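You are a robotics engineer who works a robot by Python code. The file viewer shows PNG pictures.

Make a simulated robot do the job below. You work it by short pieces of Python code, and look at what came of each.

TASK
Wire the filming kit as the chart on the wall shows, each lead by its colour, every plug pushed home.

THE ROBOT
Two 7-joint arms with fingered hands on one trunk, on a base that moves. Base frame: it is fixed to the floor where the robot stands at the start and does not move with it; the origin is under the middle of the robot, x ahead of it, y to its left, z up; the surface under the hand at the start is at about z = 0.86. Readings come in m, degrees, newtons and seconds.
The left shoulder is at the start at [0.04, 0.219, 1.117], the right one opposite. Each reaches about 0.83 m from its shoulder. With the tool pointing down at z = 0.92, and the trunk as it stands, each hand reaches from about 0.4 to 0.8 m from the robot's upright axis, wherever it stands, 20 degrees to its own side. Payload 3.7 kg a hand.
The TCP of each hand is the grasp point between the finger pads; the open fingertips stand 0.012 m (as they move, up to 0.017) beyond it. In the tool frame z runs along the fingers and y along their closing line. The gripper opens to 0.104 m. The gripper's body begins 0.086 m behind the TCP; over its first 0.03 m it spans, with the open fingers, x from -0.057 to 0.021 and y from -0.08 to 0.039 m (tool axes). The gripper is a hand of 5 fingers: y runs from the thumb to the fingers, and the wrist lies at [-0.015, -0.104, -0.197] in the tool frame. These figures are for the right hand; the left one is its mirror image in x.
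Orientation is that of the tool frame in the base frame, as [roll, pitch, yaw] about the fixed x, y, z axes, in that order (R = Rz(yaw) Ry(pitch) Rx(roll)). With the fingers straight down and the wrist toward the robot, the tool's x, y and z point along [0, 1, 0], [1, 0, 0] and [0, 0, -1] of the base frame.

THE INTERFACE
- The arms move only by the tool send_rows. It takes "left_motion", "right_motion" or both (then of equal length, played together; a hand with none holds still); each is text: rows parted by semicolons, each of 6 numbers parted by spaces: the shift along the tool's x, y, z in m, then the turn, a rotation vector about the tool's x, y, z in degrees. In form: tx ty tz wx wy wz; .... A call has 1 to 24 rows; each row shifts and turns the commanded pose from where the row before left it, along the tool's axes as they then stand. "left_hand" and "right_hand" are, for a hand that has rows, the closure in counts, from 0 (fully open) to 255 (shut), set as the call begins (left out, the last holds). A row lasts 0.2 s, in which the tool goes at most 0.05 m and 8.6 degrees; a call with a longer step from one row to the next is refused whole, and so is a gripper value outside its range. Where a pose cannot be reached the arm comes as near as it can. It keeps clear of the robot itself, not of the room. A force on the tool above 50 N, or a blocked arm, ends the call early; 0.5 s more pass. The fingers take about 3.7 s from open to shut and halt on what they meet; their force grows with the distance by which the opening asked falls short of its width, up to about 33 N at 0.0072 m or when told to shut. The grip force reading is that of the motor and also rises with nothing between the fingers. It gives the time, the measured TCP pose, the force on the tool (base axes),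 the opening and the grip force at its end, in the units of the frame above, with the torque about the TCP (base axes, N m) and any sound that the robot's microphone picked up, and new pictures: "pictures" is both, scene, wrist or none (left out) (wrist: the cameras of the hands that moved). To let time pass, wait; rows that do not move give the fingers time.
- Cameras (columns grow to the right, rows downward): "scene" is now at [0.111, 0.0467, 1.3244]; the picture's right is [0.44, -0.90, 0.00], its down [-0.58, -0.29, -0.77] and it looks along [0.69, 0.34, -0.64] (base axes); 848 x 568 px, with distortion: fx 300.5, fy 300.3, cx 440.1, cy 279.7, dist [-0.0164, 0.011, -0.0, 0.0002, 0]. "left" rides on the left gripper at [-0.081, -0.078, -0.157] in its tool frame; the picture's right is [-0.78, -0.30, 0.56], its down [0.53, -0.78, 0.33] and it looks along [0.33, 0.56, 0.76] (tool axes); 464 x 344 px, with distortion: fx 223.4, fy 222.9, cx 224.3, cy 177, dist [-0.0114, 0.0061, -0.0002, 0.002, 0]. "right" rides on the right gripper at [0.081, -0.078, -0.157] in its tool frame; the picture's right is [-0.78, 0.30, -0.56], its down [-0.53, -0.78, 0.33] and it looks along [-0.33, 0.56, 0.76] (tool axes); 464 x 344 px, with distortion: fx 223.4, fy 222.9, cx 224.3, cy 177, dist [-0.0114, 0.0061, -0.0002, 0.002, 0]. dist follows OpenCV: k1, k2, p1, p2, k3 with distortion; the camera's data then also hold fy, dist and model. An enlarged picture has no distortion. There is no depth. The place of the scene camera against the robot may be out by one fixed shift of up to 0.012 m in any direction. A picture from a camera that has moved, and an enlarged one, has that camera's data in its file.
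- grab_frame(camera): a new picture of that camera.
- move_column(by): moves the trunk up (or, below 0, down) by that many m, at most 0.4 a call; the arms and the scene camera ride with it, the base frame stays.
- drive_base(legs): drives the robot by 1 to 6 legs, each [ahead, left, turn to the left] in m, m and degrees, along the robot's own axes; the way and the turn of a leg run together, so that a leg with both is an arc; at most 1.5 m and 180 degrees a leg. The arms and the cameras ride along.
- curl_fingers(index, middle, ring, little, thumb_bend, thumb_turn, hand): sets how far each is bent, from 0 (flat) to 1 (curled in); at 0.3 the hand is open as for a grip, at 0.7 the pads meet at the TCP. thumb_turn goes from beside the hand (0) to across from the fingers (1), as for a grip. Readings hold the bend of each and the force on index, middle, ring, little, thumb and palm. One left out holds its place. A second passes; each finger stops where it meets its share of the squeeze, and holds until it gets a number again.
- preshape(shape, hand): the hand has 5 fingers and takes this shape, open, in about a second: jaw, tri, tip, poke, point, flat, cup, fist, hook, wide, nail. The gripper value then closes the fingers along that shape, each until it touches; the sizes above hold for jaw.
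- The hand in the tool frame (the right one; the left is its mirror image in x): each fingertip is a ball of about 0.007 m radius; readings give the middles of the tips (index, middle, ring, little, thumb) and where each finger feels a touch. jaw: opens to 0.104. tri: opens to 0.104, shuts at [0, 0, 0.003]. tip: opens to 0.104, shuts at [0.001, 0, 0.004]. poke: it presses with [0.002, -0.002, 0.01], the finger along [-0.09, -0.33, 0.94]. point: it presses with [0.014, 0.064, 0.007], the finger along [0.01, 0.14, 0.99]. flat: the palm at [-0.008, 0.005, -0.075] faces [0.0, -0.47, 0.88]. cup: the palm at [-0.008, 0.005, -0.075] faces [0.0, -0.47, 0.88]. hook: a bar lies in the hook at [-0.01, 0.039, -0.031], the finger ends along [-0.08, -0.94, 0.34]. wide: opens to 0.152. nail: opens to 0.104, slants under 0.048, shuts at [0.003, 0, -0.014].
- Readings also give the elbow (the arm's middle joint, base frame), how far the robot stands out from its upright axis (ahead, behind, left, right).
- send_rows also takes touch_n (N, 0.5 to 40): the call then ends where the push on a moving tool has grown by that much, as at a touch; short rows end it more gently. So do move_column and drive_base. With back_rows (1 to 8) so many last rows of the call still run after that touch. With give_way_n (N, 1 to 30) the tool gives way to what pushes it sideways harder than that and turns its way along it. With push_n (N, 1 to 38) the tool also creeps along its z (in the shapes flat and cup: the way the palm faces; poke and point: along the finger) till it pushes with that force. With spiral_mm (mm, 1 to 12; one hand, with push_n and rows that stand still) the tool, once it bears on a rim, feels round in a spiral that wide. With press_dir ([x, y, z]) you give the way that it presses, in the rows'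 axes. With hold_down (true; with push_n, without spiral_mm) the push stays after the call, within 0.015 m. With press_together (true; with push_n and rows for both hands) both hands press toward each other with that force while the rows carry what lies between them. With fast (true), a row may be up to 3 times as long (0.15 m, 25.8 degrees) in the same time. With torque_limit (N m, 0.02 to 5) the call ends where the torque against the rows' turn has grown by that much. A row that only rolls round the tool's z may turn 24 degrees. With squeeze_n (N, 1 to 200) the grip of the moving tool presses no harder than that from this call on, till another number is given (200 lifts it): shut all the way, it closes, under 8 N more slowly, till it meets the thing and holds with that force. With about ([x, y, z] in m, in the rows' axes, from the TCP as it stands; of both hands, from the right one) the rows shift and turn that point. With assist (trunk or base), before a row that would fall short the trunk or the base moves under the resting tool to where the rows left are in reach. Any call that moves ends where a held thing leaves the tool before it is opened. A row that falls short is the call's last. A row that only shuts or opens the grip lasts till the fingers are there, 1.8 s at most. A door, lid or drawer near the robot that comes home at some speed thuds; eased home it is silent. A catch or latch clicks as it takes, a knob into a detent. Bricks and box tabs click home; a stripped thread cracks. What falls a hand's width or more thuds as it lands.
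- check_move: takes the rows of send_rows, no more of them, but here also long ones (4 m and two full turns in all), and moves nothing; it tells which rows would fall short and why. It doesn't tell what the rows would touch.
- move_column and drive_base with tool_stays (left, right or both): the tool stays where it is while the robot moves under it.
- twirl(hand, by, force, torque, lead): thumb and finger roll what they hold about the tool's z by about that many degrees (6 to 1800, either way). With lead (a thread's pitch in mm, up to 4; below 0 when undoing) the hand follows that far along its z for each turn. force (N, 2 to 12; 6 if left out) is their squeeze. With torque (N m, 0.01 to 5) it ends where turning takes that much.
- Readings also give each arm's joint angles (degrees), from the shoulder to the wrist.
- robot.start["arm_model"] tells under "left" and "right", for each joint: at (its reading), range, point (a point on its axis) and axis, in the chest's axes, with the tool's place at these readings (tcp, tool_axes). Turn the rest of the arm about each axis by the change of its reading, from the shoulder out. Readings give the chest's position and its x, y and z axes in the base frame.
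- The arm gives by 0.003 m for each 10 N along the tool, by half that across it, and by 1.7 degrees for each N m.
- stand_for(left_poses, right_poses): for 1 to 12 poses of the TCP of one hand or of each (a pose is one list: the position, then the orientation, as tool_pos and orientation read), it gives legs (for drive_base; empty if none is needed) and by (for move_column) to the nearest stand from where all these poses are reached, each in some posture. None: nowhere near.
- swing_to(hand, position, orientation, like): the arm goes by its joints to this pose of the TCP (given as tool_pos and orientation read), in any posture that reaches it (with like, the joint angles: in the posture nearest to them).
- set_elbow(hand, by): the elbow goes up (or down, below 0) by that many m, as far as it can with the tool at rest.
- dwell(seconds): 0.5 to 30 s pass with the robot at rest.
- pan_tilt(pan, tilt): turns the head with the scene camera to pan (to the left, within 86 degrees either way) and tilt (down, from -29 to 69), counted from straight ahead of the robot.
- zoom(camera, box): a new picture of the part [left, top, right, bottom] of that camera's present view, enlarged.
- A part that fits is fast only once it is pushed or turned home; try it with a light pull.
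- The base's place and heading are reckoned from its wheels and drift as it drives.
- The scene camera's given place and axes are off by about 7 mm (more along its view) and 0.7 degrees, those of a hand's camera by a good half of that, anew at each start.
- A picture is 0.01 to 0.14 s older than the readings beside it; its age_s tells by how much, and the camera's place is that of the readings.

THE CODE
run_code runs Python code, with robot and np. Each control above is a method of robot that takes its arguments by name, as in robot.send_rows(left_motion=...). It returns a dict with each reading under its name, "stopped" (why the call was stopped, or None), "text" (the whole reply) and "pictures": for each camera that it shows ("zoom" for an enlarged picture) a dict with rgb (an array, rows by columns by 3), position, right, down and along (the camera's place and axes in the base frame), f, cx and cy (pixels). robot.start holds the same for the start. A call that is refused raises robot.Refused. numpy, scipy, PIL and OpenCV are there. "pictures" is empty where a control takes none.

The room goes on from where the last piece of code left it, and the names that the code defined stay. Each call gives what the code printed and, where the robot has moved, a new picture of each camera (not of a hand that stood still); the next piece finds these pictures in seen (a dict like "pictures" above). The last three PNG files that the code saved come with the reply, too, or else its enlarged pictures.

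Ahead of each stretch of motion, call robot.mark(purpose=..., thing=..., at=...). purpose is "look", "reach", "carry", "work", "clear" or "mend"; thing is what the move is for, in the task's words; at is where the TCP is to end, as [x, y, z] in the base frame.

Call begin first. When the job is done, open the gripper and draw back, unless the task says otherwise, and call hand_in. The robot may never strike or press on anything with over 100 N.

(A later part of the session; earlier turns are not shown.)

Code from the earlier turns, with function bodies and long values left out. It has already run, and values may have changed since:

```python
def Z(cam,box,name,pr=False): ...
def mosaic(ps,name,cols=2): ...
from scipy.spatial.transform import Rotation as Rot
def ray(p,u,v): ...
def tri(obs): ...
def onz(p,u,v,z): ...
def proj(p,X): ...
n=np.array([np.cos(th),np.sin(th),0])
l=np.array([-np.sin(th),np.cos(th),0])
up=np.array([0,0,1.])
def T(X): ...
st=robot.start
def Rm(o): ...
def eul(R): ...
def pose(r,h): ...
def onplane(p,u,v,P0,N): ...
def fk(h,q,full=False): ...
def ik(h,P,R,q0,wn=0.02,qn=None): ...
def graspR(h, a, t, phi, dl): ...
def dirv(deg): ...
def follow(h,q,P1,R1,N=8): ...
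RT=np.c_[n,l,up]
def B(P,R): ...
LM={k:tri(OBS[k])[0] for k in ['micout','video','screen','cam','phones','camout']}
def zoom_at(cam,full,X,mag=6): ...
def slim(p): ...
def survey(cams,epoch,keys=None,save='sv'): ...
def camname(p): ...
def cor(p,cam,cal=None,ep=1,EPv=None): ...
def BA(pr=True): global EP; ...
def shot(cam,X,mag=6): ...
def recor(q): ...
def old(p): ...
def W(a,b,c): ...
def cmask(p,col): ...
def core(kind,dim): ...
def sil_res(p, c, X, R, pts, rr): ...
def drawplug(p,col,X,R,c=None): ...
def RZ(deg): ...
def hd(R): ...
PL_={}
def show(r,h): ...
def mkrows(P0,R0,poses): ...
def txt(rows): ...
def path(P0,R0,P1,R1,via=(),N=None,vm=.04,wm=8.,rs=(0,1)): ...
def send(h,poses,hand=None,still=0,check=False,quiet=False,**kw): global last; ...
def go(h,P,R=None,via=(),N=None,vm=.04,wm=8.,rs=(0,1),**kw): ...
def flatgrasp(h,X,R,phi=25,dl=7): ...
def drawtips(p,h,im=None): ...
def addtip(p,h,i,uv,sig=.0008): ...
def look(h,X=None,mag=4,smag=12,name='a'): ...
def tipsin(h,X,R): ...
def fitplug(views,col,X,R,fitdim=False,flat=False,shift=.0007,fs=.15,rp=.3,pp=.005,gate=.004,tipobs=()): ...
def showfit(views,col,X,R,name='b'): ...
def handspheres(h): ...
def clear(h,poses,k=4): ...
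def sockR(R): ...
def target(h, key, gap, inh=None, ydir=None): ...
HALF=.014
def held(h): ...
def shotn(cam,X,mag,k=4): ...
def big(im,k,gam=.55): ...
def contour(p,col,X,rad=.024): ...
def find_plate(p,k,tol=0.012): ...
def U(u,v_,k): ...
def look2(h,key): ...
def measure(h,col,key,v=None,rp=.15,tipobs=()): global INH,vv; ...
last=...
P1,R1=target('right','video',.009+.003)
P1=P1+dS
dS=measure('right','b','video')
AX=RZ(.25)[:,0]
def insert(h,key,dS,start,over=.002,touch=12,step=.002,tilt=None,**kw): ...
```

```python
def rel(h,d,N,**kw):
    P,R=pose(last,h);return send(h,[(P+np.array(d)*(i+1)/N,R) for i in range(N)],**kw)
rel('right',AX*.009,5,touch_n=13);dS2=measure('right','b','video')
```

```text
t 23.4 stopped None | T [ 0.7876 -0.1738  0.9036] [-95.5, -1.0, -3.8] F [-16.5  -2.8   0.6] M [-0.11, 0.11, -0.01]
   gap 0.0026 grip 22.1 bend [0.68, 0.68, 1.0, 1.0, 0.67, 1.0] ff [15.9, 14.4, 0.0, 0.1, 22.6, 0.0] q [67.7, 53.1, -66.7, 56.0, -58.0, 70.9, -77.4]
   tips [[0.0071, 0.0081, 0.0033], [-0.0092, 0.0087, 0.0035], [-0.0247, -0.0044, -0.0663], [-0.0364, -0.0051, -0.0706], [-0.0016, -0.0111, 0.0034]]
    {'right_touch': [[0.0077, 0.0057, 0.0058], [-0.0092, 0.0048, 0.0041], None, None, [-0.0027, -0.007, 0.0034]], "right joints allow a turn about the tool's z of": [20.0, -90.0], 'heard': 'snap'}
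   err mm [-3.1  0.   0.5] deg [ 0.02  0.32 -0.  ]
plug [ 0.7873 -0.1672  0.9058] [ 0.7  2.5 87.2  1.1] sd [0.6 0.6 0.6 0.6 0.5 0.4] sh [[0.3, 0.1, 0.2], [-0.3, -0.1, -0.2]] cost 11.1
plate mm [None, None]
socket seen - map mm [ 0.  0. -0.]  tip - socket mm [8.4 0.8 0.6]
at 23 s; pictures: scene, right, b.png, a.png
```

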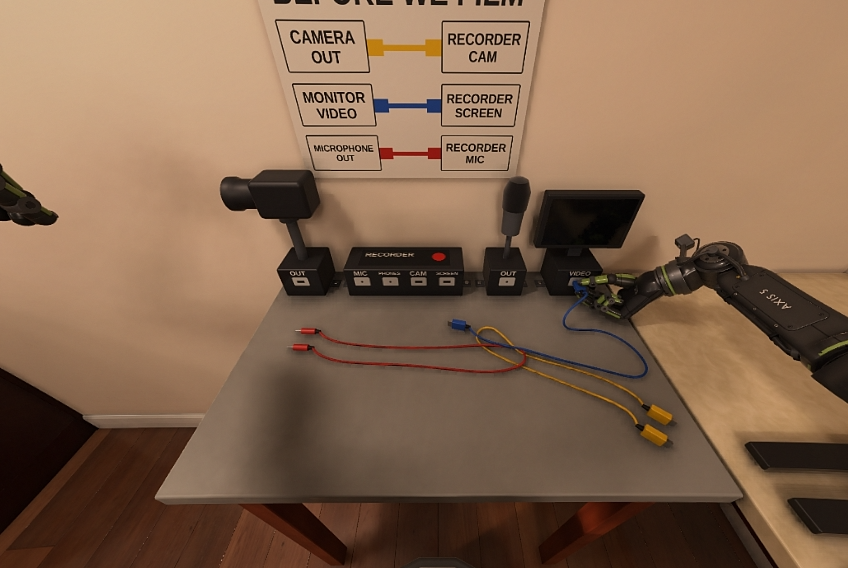

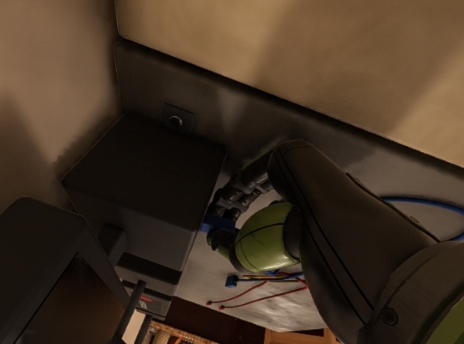

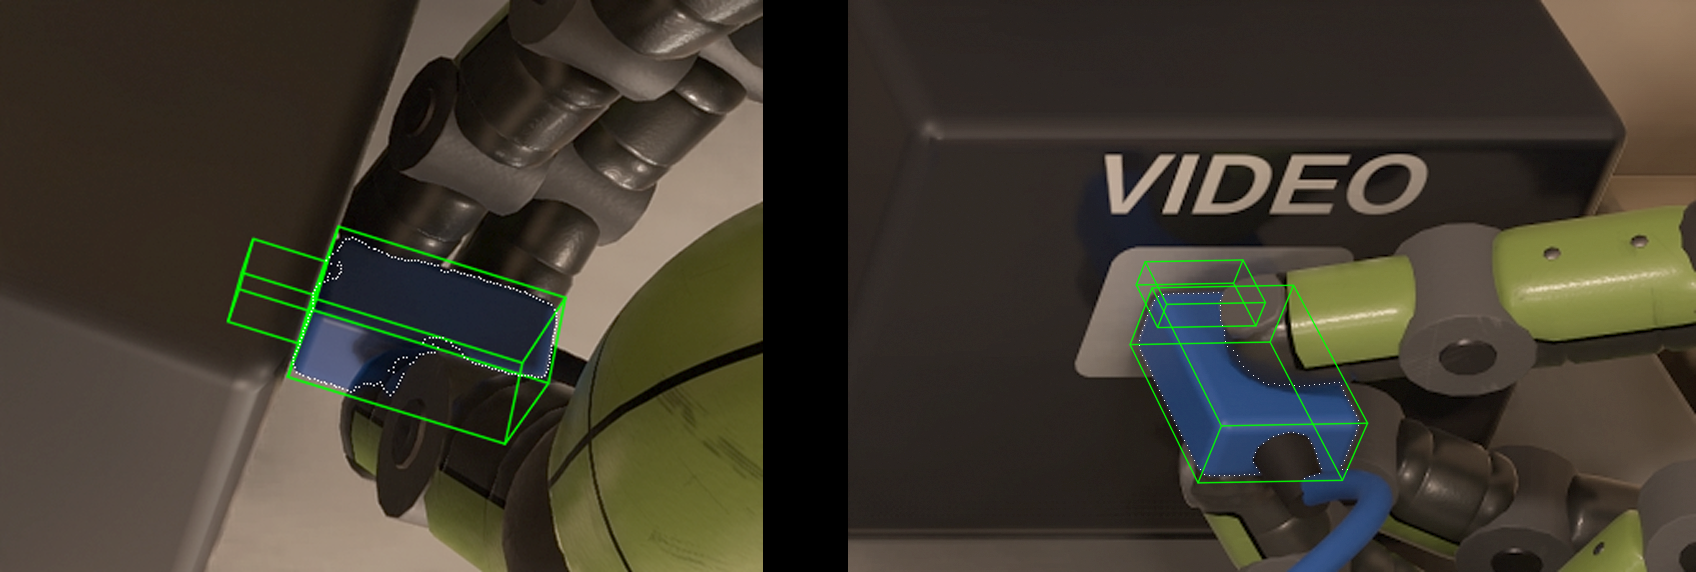

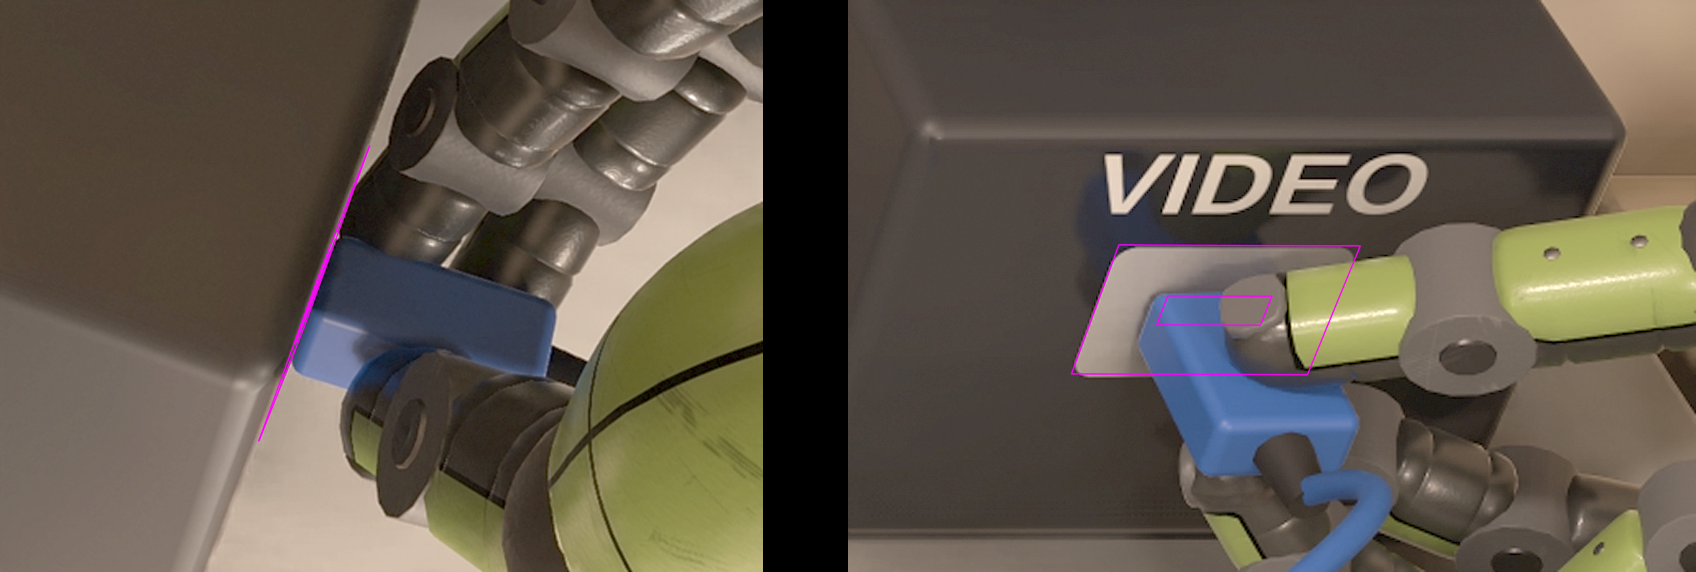

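```python
rel('right',-AX*.0098,3,still=1);dS2=measure('right','b','video')
```

```text
t 24.3 stopped None | T [ 0.7865 -0.1728  0.9032] [-95.2, -1.5, -4.0] F [-2.1 -2.5  0.8] M [-0.1, 0.0, -0.02]
   gap 0.0026 grip 22.1 bend [0.68, 0.69, 1.0, 1.0, 0.67, 1.0] ff [12.1, 13.2, 0.0, 0.1, 21.7, 0.0] q [68.6, 55.0, -69.7, 58.8, -55.8, 68.5, -77.3]
   tips [[0.0074, 0.0073, 0.004], [-0.0092, 0.0087, 0.0035], [-0.0247, -0.0044, -0.0663], [-0.0364, -0.0051, -0.0706], [-0.0003, -0.0114, 0.0033]]
    {'right_touch': [[0.0084, 0.0039, 0.0041], [-0.0098, 0.0055, 0.004], None, None, [-0.001, -0.0073, 0.0027]], "right joints allow a turn about the tool's z of": [30.0, -90.0]}
   err mm [ 8.7  1.1 -0.4] deg [ 0.09 -0.58 -0.19]
plug [ 0.7872 -0.167   0.9057] [ 0.1  2.1 87.5  1.4] sd [0.7 0.6 0.6 0.7 0.6 0.4] sh [[0.1, -0.1, 0.0], [-0.1, 0.1, -0.0]] cost 10.7
plate mm [None, None]
socket seen - map mm [0. 0. 0.]  tip - socket mm [8.3 0.7 0.3]
at 24 s; pictures: scene, right, left, b.png, a.png
```

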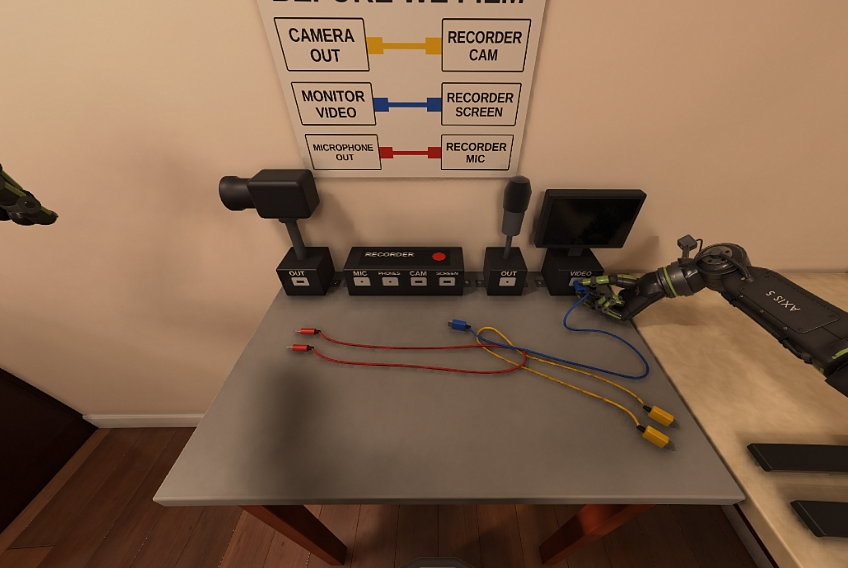

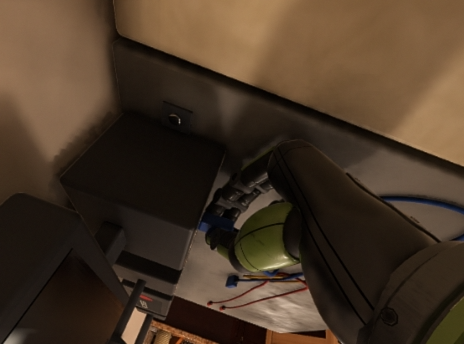

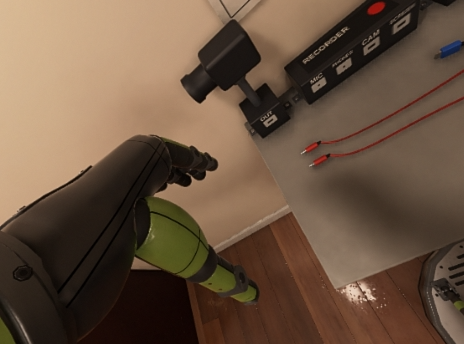

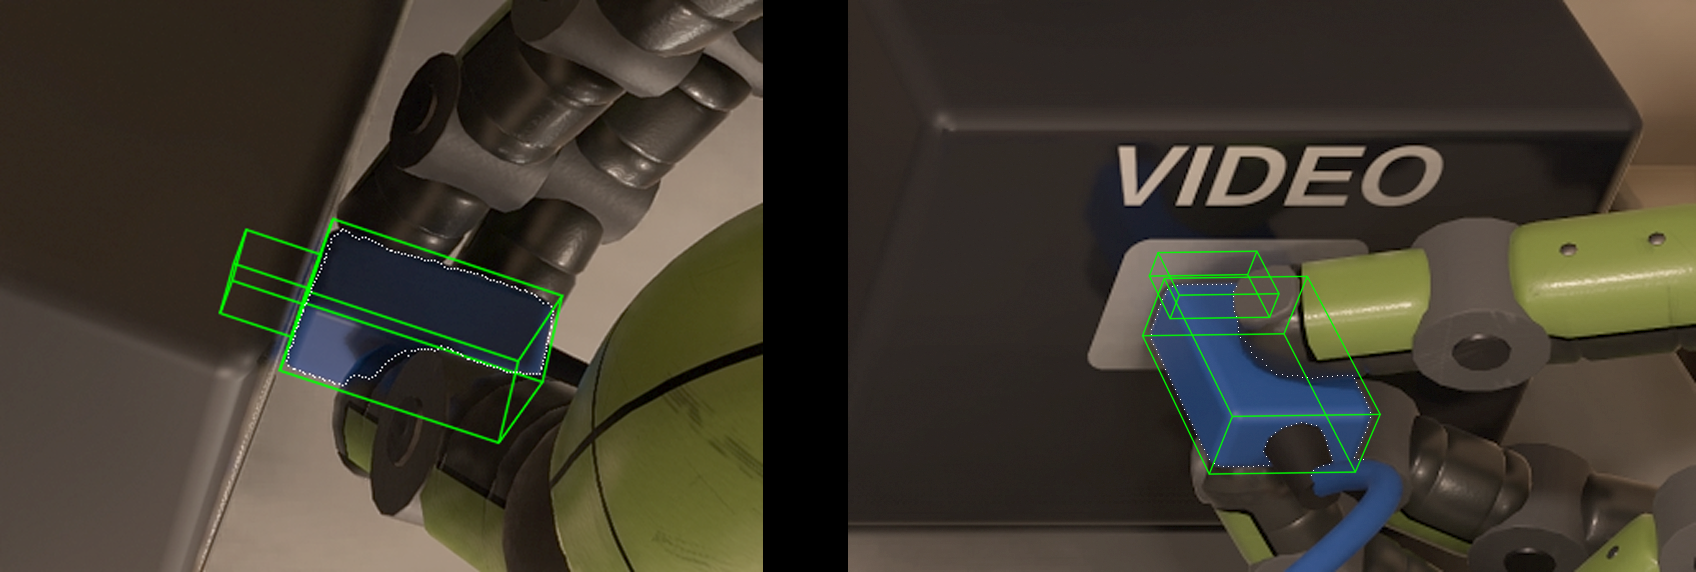

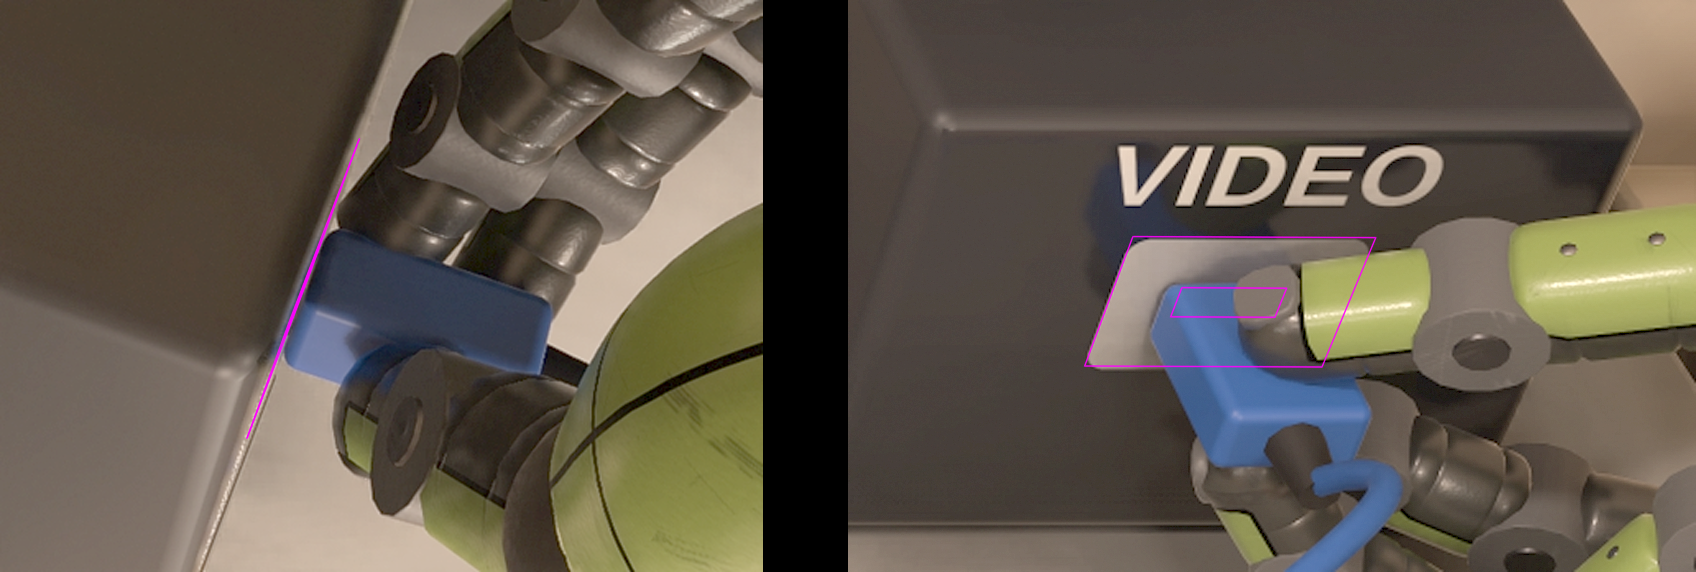

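```python
rel('right',-AX*.0035,1,still=2)
X,R=fitplug(look2('right','video'),'b',*held('right'));print('gap mm',((LM['video']-X)@AX-HALF)*1000)
robot.mark(purpose='clear',thing='blue plug in monitor VIDEO',at=list(pose(last,'right')[0]-l*.04))
send('right',[],hand=194,still=1)
vs=[shotn('scene',PL_['bB'][0],14,2),shotn('left',PL_['bB'][0],8,2),shotn('right',PL_['bB'][0],8,2)]
X,R=fitplug(vs,'b',*PL_['bB'],gate=.008);X,R=fitplug(vs,'b',X,R);print(T(X),hd(R),fitplug.sd,fitplug.sh*1000);showfit(vs,'b',X,R);PL_['bB']=(X,R)
```

```text
t 25.0 stopped None | T [ 0.7851 -0.1741  0.9038] [-95.1, -1.6, -4.4] F [ 5.1 -1.2  0.9] M [-0.09, -0.02, -0.02]
   gap 0.0026 grip 22.0 bend [0.68, 0.69, 1.0, 1.0, 0.67, 1.0] ff [11.9, 11.9, 0.0, 0.0, 21.1, 0.1] q [68.3, 55.7, -69.5, 59.9, -55.7, 67.8, -77.0]
   tips [[0.0074, 0.0073, 0.004], [-0.0092, 0.0087, 0.0035], [-0.0247, -0.0044, -0.0663], [-0.0364, -0.0051, -0.0706], [-0.0004, -0.0113, 0.0033]]
    {'left_mean force': [-0.03, 0.26, 0.12], 'right_mean force': [4.75, 0.18, 1.87], 'right_touch': [[0.0084, 0.0039, 0.0033], [-0.0086, 0.0053, 0.0045], None, None, [-0.0003, -0.0068, 0.0031]], "right joints allow a turn about the tool's z of": [30.0, -90.0]}
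   err mm [ 2.1 -1.3  0.6] deg [ 0.05 -0.13 -0.4 ]
gap mm -0.38474365442391945
t 27.4 stopped None | T [ 0.7861 -0.1685  0.9126] [-95.1, -2.1, -4.2] F [ 2.4  3.1 12.5] M [-0.34, 0.03, 0.08]
   gap 0.0252 grip 0.1 bend [0.6, 0.62, 0.95, 0.96, 0.6, 1.0] ff [2.3, 13.5, 0.1, 0.0, 0.1, 0.0] q [69.1, 55.3, -69.5, 59.7, -56.0, 68.2, -76.7]
   tips [[0.0092, 0.0201, 0.0044], [-0.009, 0.0181, 0.0028], [-0.0257, -0.0073, -0.0552], [-0.0363, -0.0081, -0.0618], [0.0001, -0.0204, 0.0026]]
    {'left_mean force': [-0.02, 0.05, -0.18], 'right_mean force': [0.96, 1.61, 6.6], 'right_touch': [[0.0128, 0.0202, 0.0121], [-0.0074, 0.0541, -0.0311], None, None, None], "right joints allow a turn about the tool's z of": [30.0, -90.0]}
[0.7064 0.0965 0.8707] [75.8 -0.2 -0.3 89.6] [0.5 0.5 0.6 0.4 0.5 0.4] [[-0.2927  0.0042 -0.2108]
 [-0.169  -0.3523 -0.1053]
 [ 0.461   0.3482  0.3166]]
at 27 s; pictures: scene, right, b.png
```

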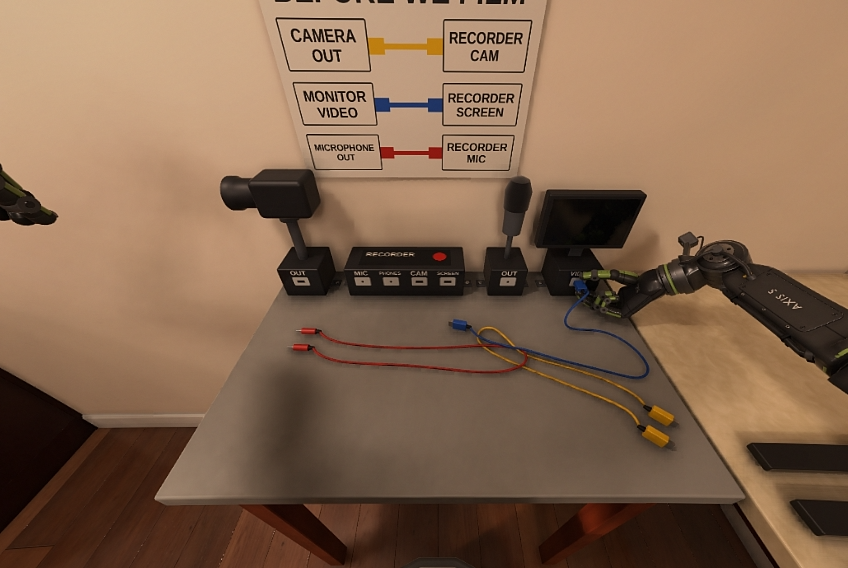

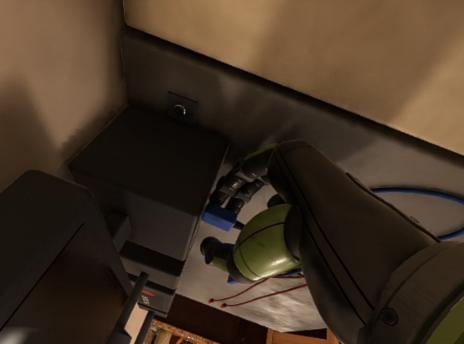

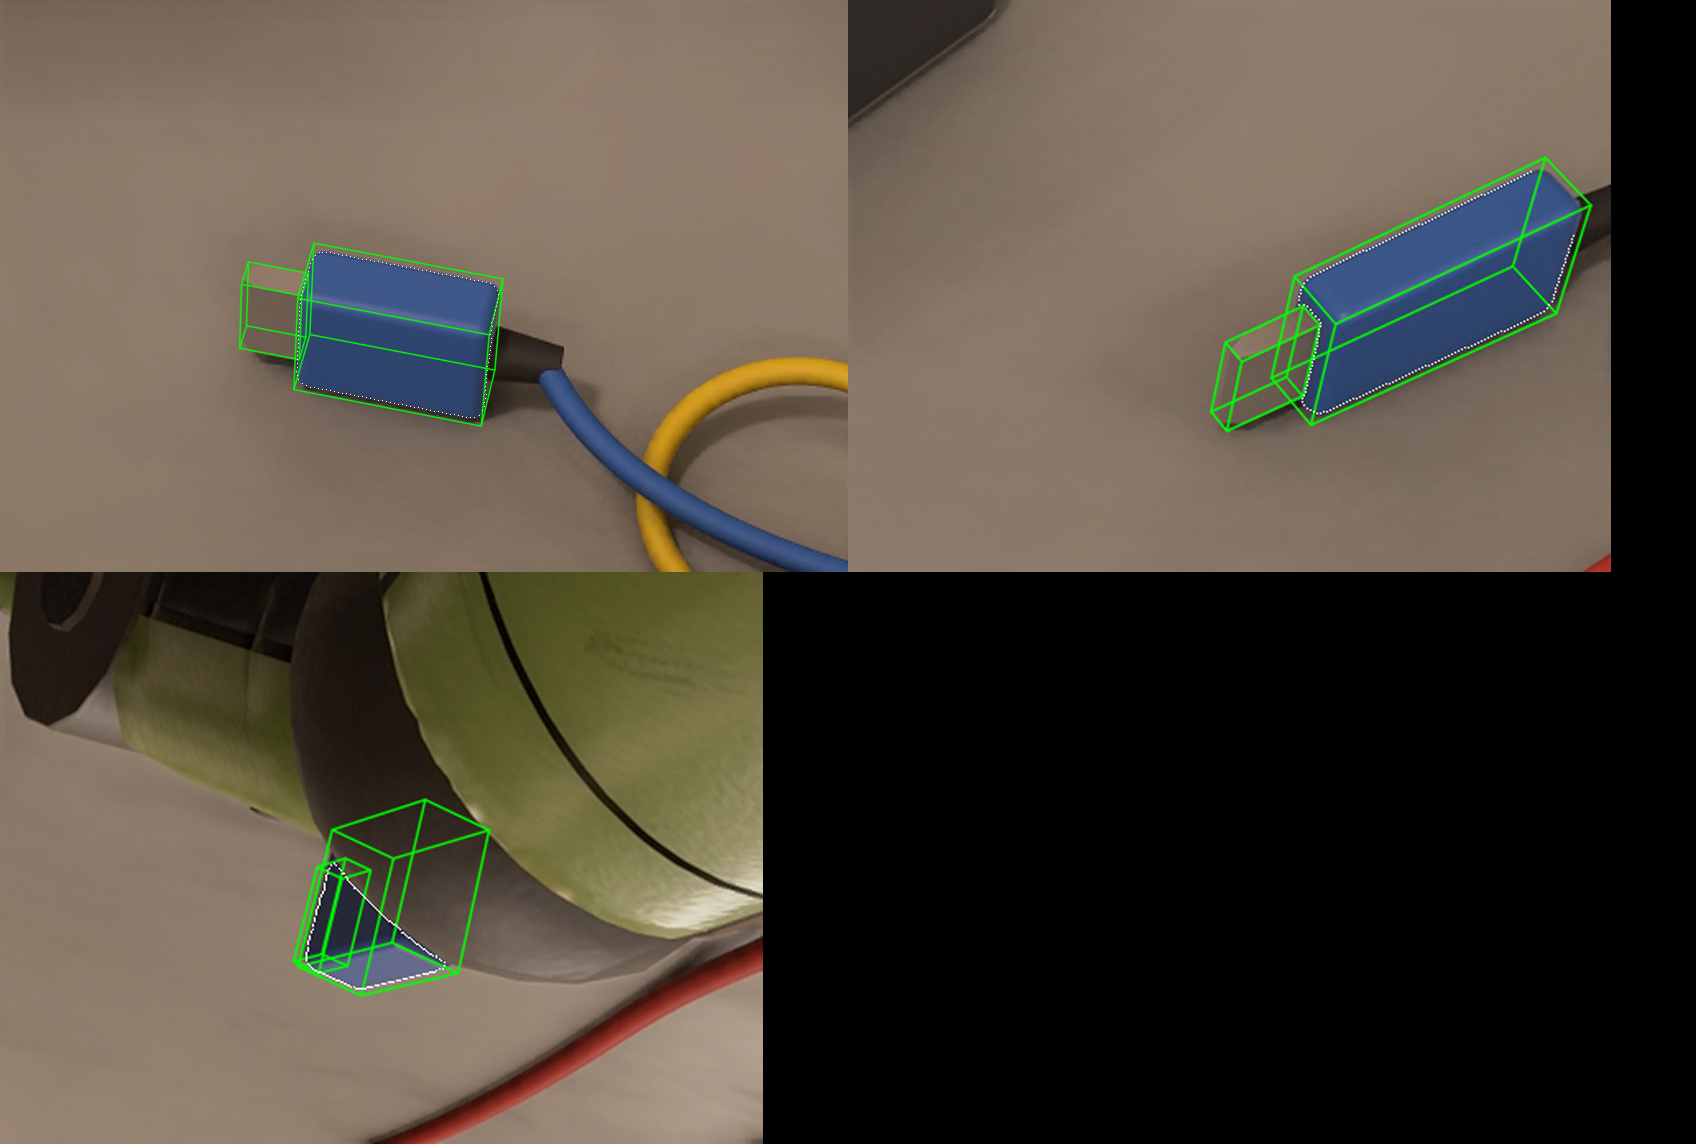

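```python
ZT=.8605
def send(h,poses,hand=None,still=0,check=False,quiet=False,base=None,**kw):
    global last
    P0,R0=base or pose(last,h);rows=mkrows(P0,R0,poses) if poses else np.zeros((0,6))
    rows=np.vstack([rows,np.zeros((still,6))])
    if check: print(len(rows),robot.check_move(**{h+'_motion':txt(rows)})['text']);return
    a={h+'_motion':txt(rows)}
    if hand is not None: a[h+'_hand']=int(hand)
    last=robot.send_rows(**a,**kw)
    if not quiet:
        show(last,h)
        if poses: P,R=pose(last,h);print('   err mm',(T(P-poses[-1][0])*1000).round(1),'deg',T(Rot.from_matrix(R@poses[-1][1].T).as_rotvec(degrees=True)).round(2))
    return last
_hs=handspheres
def handspheres(h):
    s=1 if h=='right' else -1;tips=np.array(last[h+'_fingertips'])
    return _hs(h)+[(np.array([-.0075*s,.033+.6*tips[1][1],-.031]),.010,'pip')]
def rotW(v): return Rot.from_rotvec(RT@np.radians(v)).as_matrix()
def flatgrasp(h,X,R,phi=22,dl=12):
    a=R[:,0].copy();a[2]=0;a/=np.linalg.norm(a);t=np.cross(a,up)*(1 if h=='right' else -1)
    return X-a*.0035+up*.0048,graspR(h,a,t,phi,dl)
P,Rt=pose(last,'right');Pc=W(.7835,-.174,.9035)
Ra=rotW([-4,0,0])@Rt;Rb=rotW([-10,0,0])@Rt
ps=[(W(.782,-.177,.910),Ra),(W(.777,-.196,.911),Rb),(W(.772,-.212,.922),rotW([-15,0,0])@Rt)]
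robot.mark(purpose='clear',thing='blue plug in monitor VIDEO',at=list(ps[-1][0]))
send('right',ps,base=(Pc,Rt))
Pg,Rg=flatgrasp('right',*PL_['bB']);Pp=Pg+up*.03
P,Rt=pose(last,'right');ps=path(P,Rt,Pp,Rg,via=[P+up*.09-n*.02,Pp+up*.06],rs=(0,.9));clear('right',ps);send('right',ps,check=True)
robot.mark(purpose='reach',thing='second blue plug',at=list(Pg))
send('right',ps,hand=199)
v=look('right',PL_['bB'][0]+up*.01)
```

```text
t 28.4 stopped None | T [ 0.7703 -0.2097  0.9213] [-109.1, -6.9, -2.7] F [ 0.4 -0.5 -0.4] M [0.02, 0.03, -0.01]
   gap 0.0265 grip 0.0 bend [0.6, 0.59, 0.95, 0.96, 0.6, 1.0] ff [0.1, 0.0, 0.0, 0.1, 0.1, 0.2] q [76.2, 60.2, -73.8, 66.2, -68.9, 71.4, -70.8]
   tips [[0.0092, 0.0201, 0.0044], [-0.01, 0.0211, 0.0045], [-0.0257, -0.0073, -0.0552], [-0.0363, -0.0081, -0.0618], [0.0001, -0.0204, 0.0026]]
    {"right joints allow a turn about the tool's z of": [40.0, -70.0]}
   err mm [-1.7  2.3 -0.7] deg [0.26 0.75 0.3 ]
clearance [(('index', 'monb'), (0.0227, 1)), (('pip', 'table'), (0.0303, 0)), (('thumb', 'monb'), (0.0339, 0)), (('middle', 'monb'), (0.0373, 0))]
15 every row is in reach
right fingertips at the last pose, as now bent (base frame): [[0.663, 0.318, 0.909], [0.665, 0.301, 0.903], [0.628, 0.264, 0.946], [0.626, 0.252, 0.947], [0.623, 0.31, 0.899]]
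t 32.5 stopped None | T [0.7082 0.0917 0.9044] [168.1, -21.9, 93.7] F [0.7 0.5 0.5] M [-0.02, 0.0, 0.02]
   gap 0.0214 grip 0.1 bend [0.62, 0.61, 0.95, 0.96, 0.62, 1.0] ff [0.0, 0.0, 0.1, 0.0, 0.0, 0.0] q [85.1, 32.9, -95.9, 115.6, -150.3, 78.2, -63.4]
   tips [[0.0091, 0.0182, 0.0043], [-0.0096, 0.0173, 0.0043], [-0.0241, -0.0068, -0.0545], [-0.0374, -0.0077, -0.0608], [0.0005, -0.019, 0.0032]]
    {"right joints allow a turn about the tool's z of": [320.0, -130.0]}
   err mm [ 2.6 -1.4 -1.1] deg [-0.07  0.11 -0.24]
at 32 s; pictures: scene, right, a.png
```

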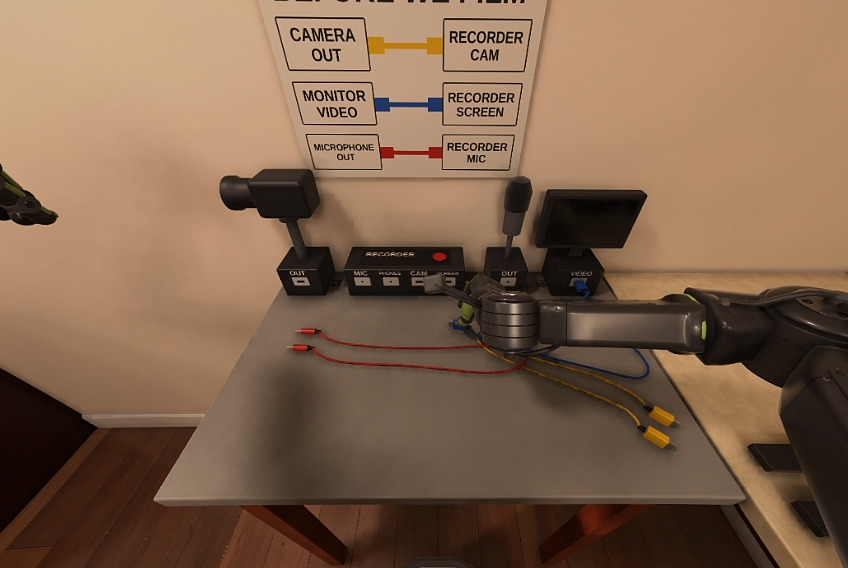

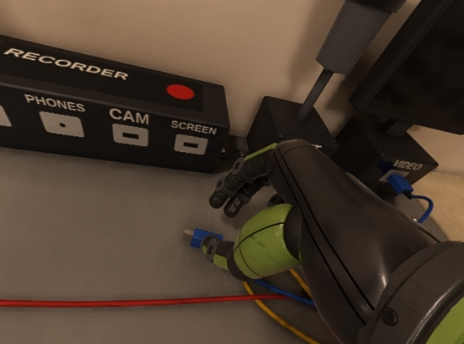

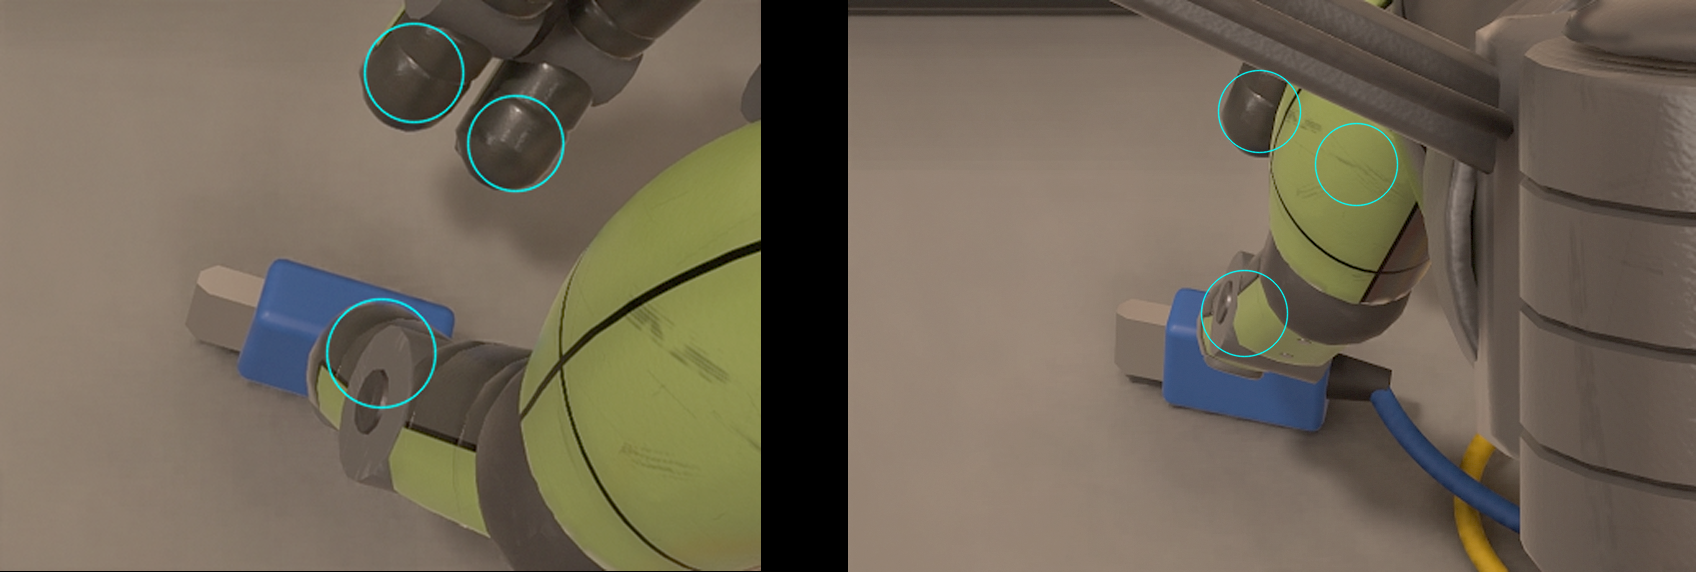

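```python
survey(['right'],1,save=None);V=BA(False)
vs=[recor(p) for p in v]+[shotn('left',PL_['bB'][0],8,2)]
X,R=fitplug(vs,'b',*PL_['bB']);X,R=fitplug(vs,'b',X,R);print(T(X),hd(R),fitplug.sd,fitplug.sh*1000);PL_['bB']=(X,R)
assert abs(X[2]-.8706)<.0015
Pg,Rg=flatgrasp('right',X,R)
robot.mark(purpose='reach',thing='second blue plug',at=list(Pg))
go('right',Pg,Rg,via=[Pg+up*.02],N=3)
v=look('right');tipsin('right',X,R)
```

```text
79 right screen [-15.8  14.4] 0.98
80 right cam [-15.6  17.8] 0.98
81 right phones [-15.7  21. ] 0.98
82 right dot [-16.7  12.7] 0.98
EP [-0.0013  0.0014 -0.0009] cost 38.51155193004573 rms 0.6650108147498908 [(65, 'dot', np.float64(2.6)), (76, 'dot', np.float64(2.2)), (82, 'dot', np.float64(2.1)), (68, 'dot', np.float64(1.7))]
[0.7062 0.097  0.8704] [75.9 -0.  -0.5 89.5] [0.9 0.4 1.2 0.6 0.6 0.5] [[-0.0993  0.5629 -0.0114]
 [ 0.035  -0.3325 -0.0525]
 [ 0.0644 -0.2303  0.0637]]
t 33.5 stopped None | T [0.7019 0.0927 0.8768] [167.4, -22.0, 94.4] F [0.7 0.2 2.4] M [-0.07, 0.04, 0.01]
   gap 0.0214 grip 0.1 bend [0.62, 0.61, 0.95, 0.96, 0.62, 1.0] ff [0.0, 0.0, 0.1, 0.0, 1.8, 0.1] q [82.8, 32.4, -99.1, 115.2, -155.1, 76.7, -60.6]
   tips [[0.0091, 0.0182, 0.0043], [-0.0096, 0.0173, 0.0043], [-0.0241, -0.0068, -0.0545], [-0.0374, -0.0077, -0.0608], [0.0003, -0.018, 0.0027]]
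    {'right_touch': [None, None, None, None, [-0.0052, -0.0197, 0.0122]], "right joints allow a turn about the tool's z of": [320.0, -130.0]}
   err mm [-3.5 -0.8  1.6] deg [-0.13 -0.54  0.06]
tips in plug frame mm (index, middle, thumb) [[3.4, -15.6, 9.4], [-13.8, -14.7, 2.2], [-2.5, 20.2, 0.6]]
at 33 s; pictures: scene, right, a.png
```

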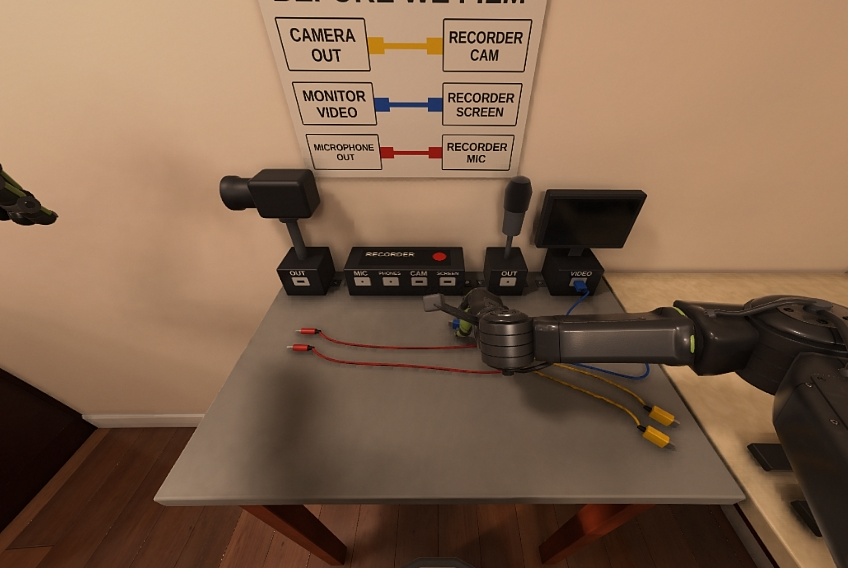

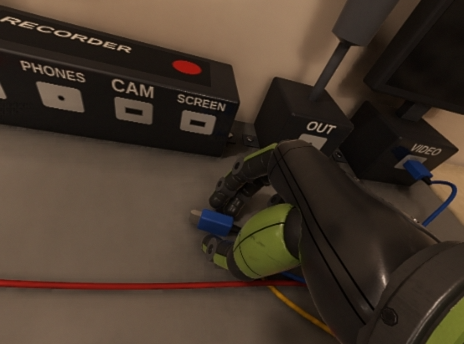

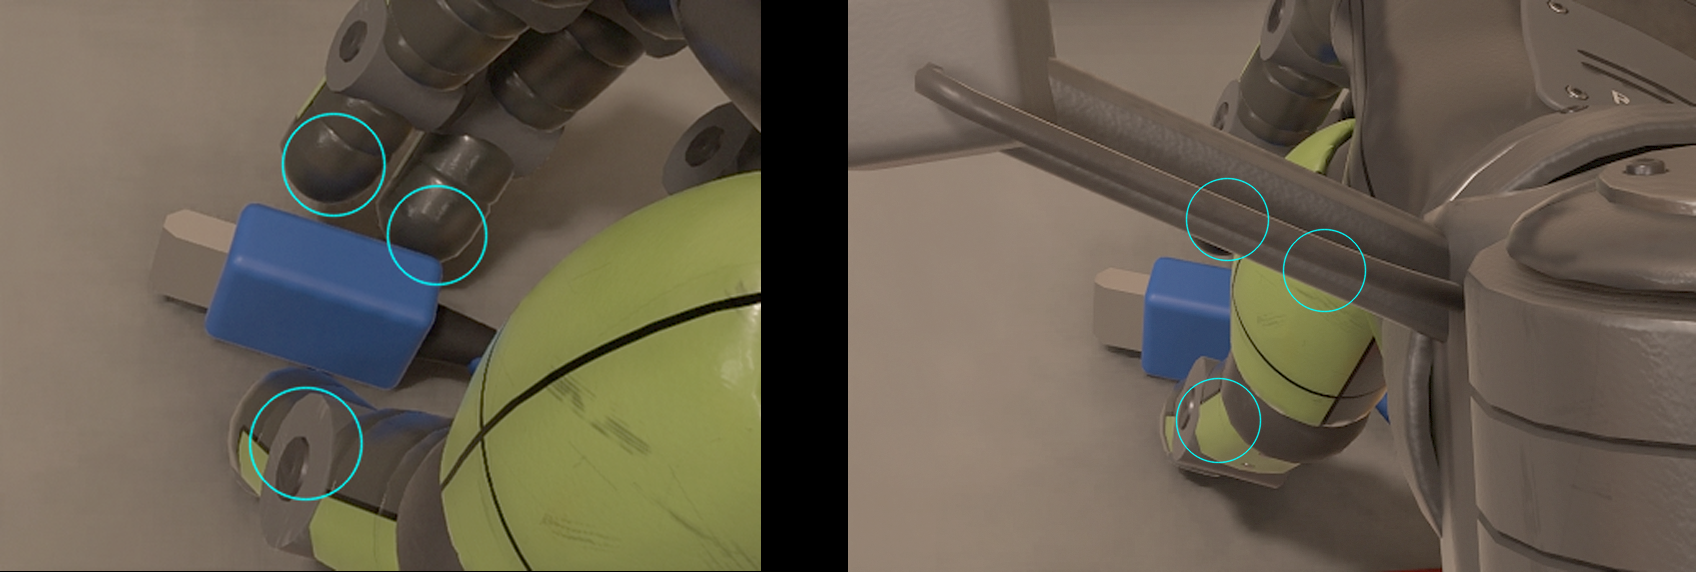

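```python
CAMT={}
for h in('left','right'):
    P,R=pose(st,h);p=st['pictures'][h];CAMT[h]=(R.T@(p['position']-P),R.T@np.c_[p['right'],p['down'],p['along']])
def settle(h):
    # pose at rest, from the hand camera's given place
    for _ in range(3): p=robot.grab_frame(camera=h)['pictures'][h]
    R=Rot.from_matrix(np.c_[p['right'],p['down'],p['along']]@CAMT[h][1].T).as_matrix();P=p['position']-R@CAMT[h][0]
    print('   settled by',(T(P-pose(last,h)[0])*1000).round(1))
    last[h+'_tool_pos']=list(P);last[h+'_orientation']=list(eul(R).round(2))
settle('right');tipsin('right',*PL_['bB'])
P,Rt=pose(last,'right');P1=Pg+PL_['bB'][1][:,0]*.0005;P1[2]=P[2]
send('right',[(P1,Rt)],hand=255,still=5,squeeze_n=22);settle('right')
v=look('right');tipsin('right',*PL_['bB'])
vs=v+[shotn('left',PL_['bB'][0],8,2)]
X,R=fitplug(vs,'b',*PL_['bB'],pp=.002,rp=.1);print(T(X),hd(R),fitplug.sd);showfit(vs,'b',X,R)
```

```text
settled by [ 3.4  0.7 -1.9]
tips in plug frame mm (index, middle, thumb) [[5.0, -18.6, 7.5], [-12.3, -17.8, 0.3], [-1.1, 17.1, -1.3]]
t 35.6 stopped None | T [0.7051 0.0958 0.8758] [167.7, -22.0, 94.4] F [0.2 0.5 1.7] M [-0.04, 0.0, 0.02]
   gap 0.0051 grip 15.5 bend [0.68, 0.68, 1.0, 1.0, 0.68, 1.0] ff [7.8, 7.1, 0.1, 0.0, 15.1, 0.0] q [82.7, 32.2, -99.1, 115.0, -155.1, 76.7, -60.6]
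   tips [[0.0088, 0.009, 0.0033], [-0.0089, 0.0098, 0.0037], [-0.0255, -0.007, -0.0639], [-0.035, -0.007, -0.0703], [-0.0003, -0.0112, 0.0033]]
    {'left_mean force': [-0.18, -0.05, -0.12], 'right_mean force': [-0.17, 0.07, 0.81], 'right_touch': [[0.0089, 0.004, 0.0028], [-0.0085, 0.0048, 0.0024], None, None, [-0.0003, -0.0065, 0.0037]], "right joints allow a turn about the tool's z of": [320.0, -130.0]}
   err mm [-0.4  1.7  0.9] deg [-0.03  0.19 -0.02]
   settled by [-0.8 -1.4 -1.7]
tips in plug frame mm (index, middle, thumb) [[5.7, -8.3, 5.7], [-10.6, -9.2, -1.2], [-1.2, 11.5, -1.6]]
[0.7052 0.0973 0.8701] [73.4 -0.3 -4.5 85.5] [0.7 0.4 0.8 0.6 0.6 0.6]
at 36 s; pictures: scene, right, a.png, b.png
```

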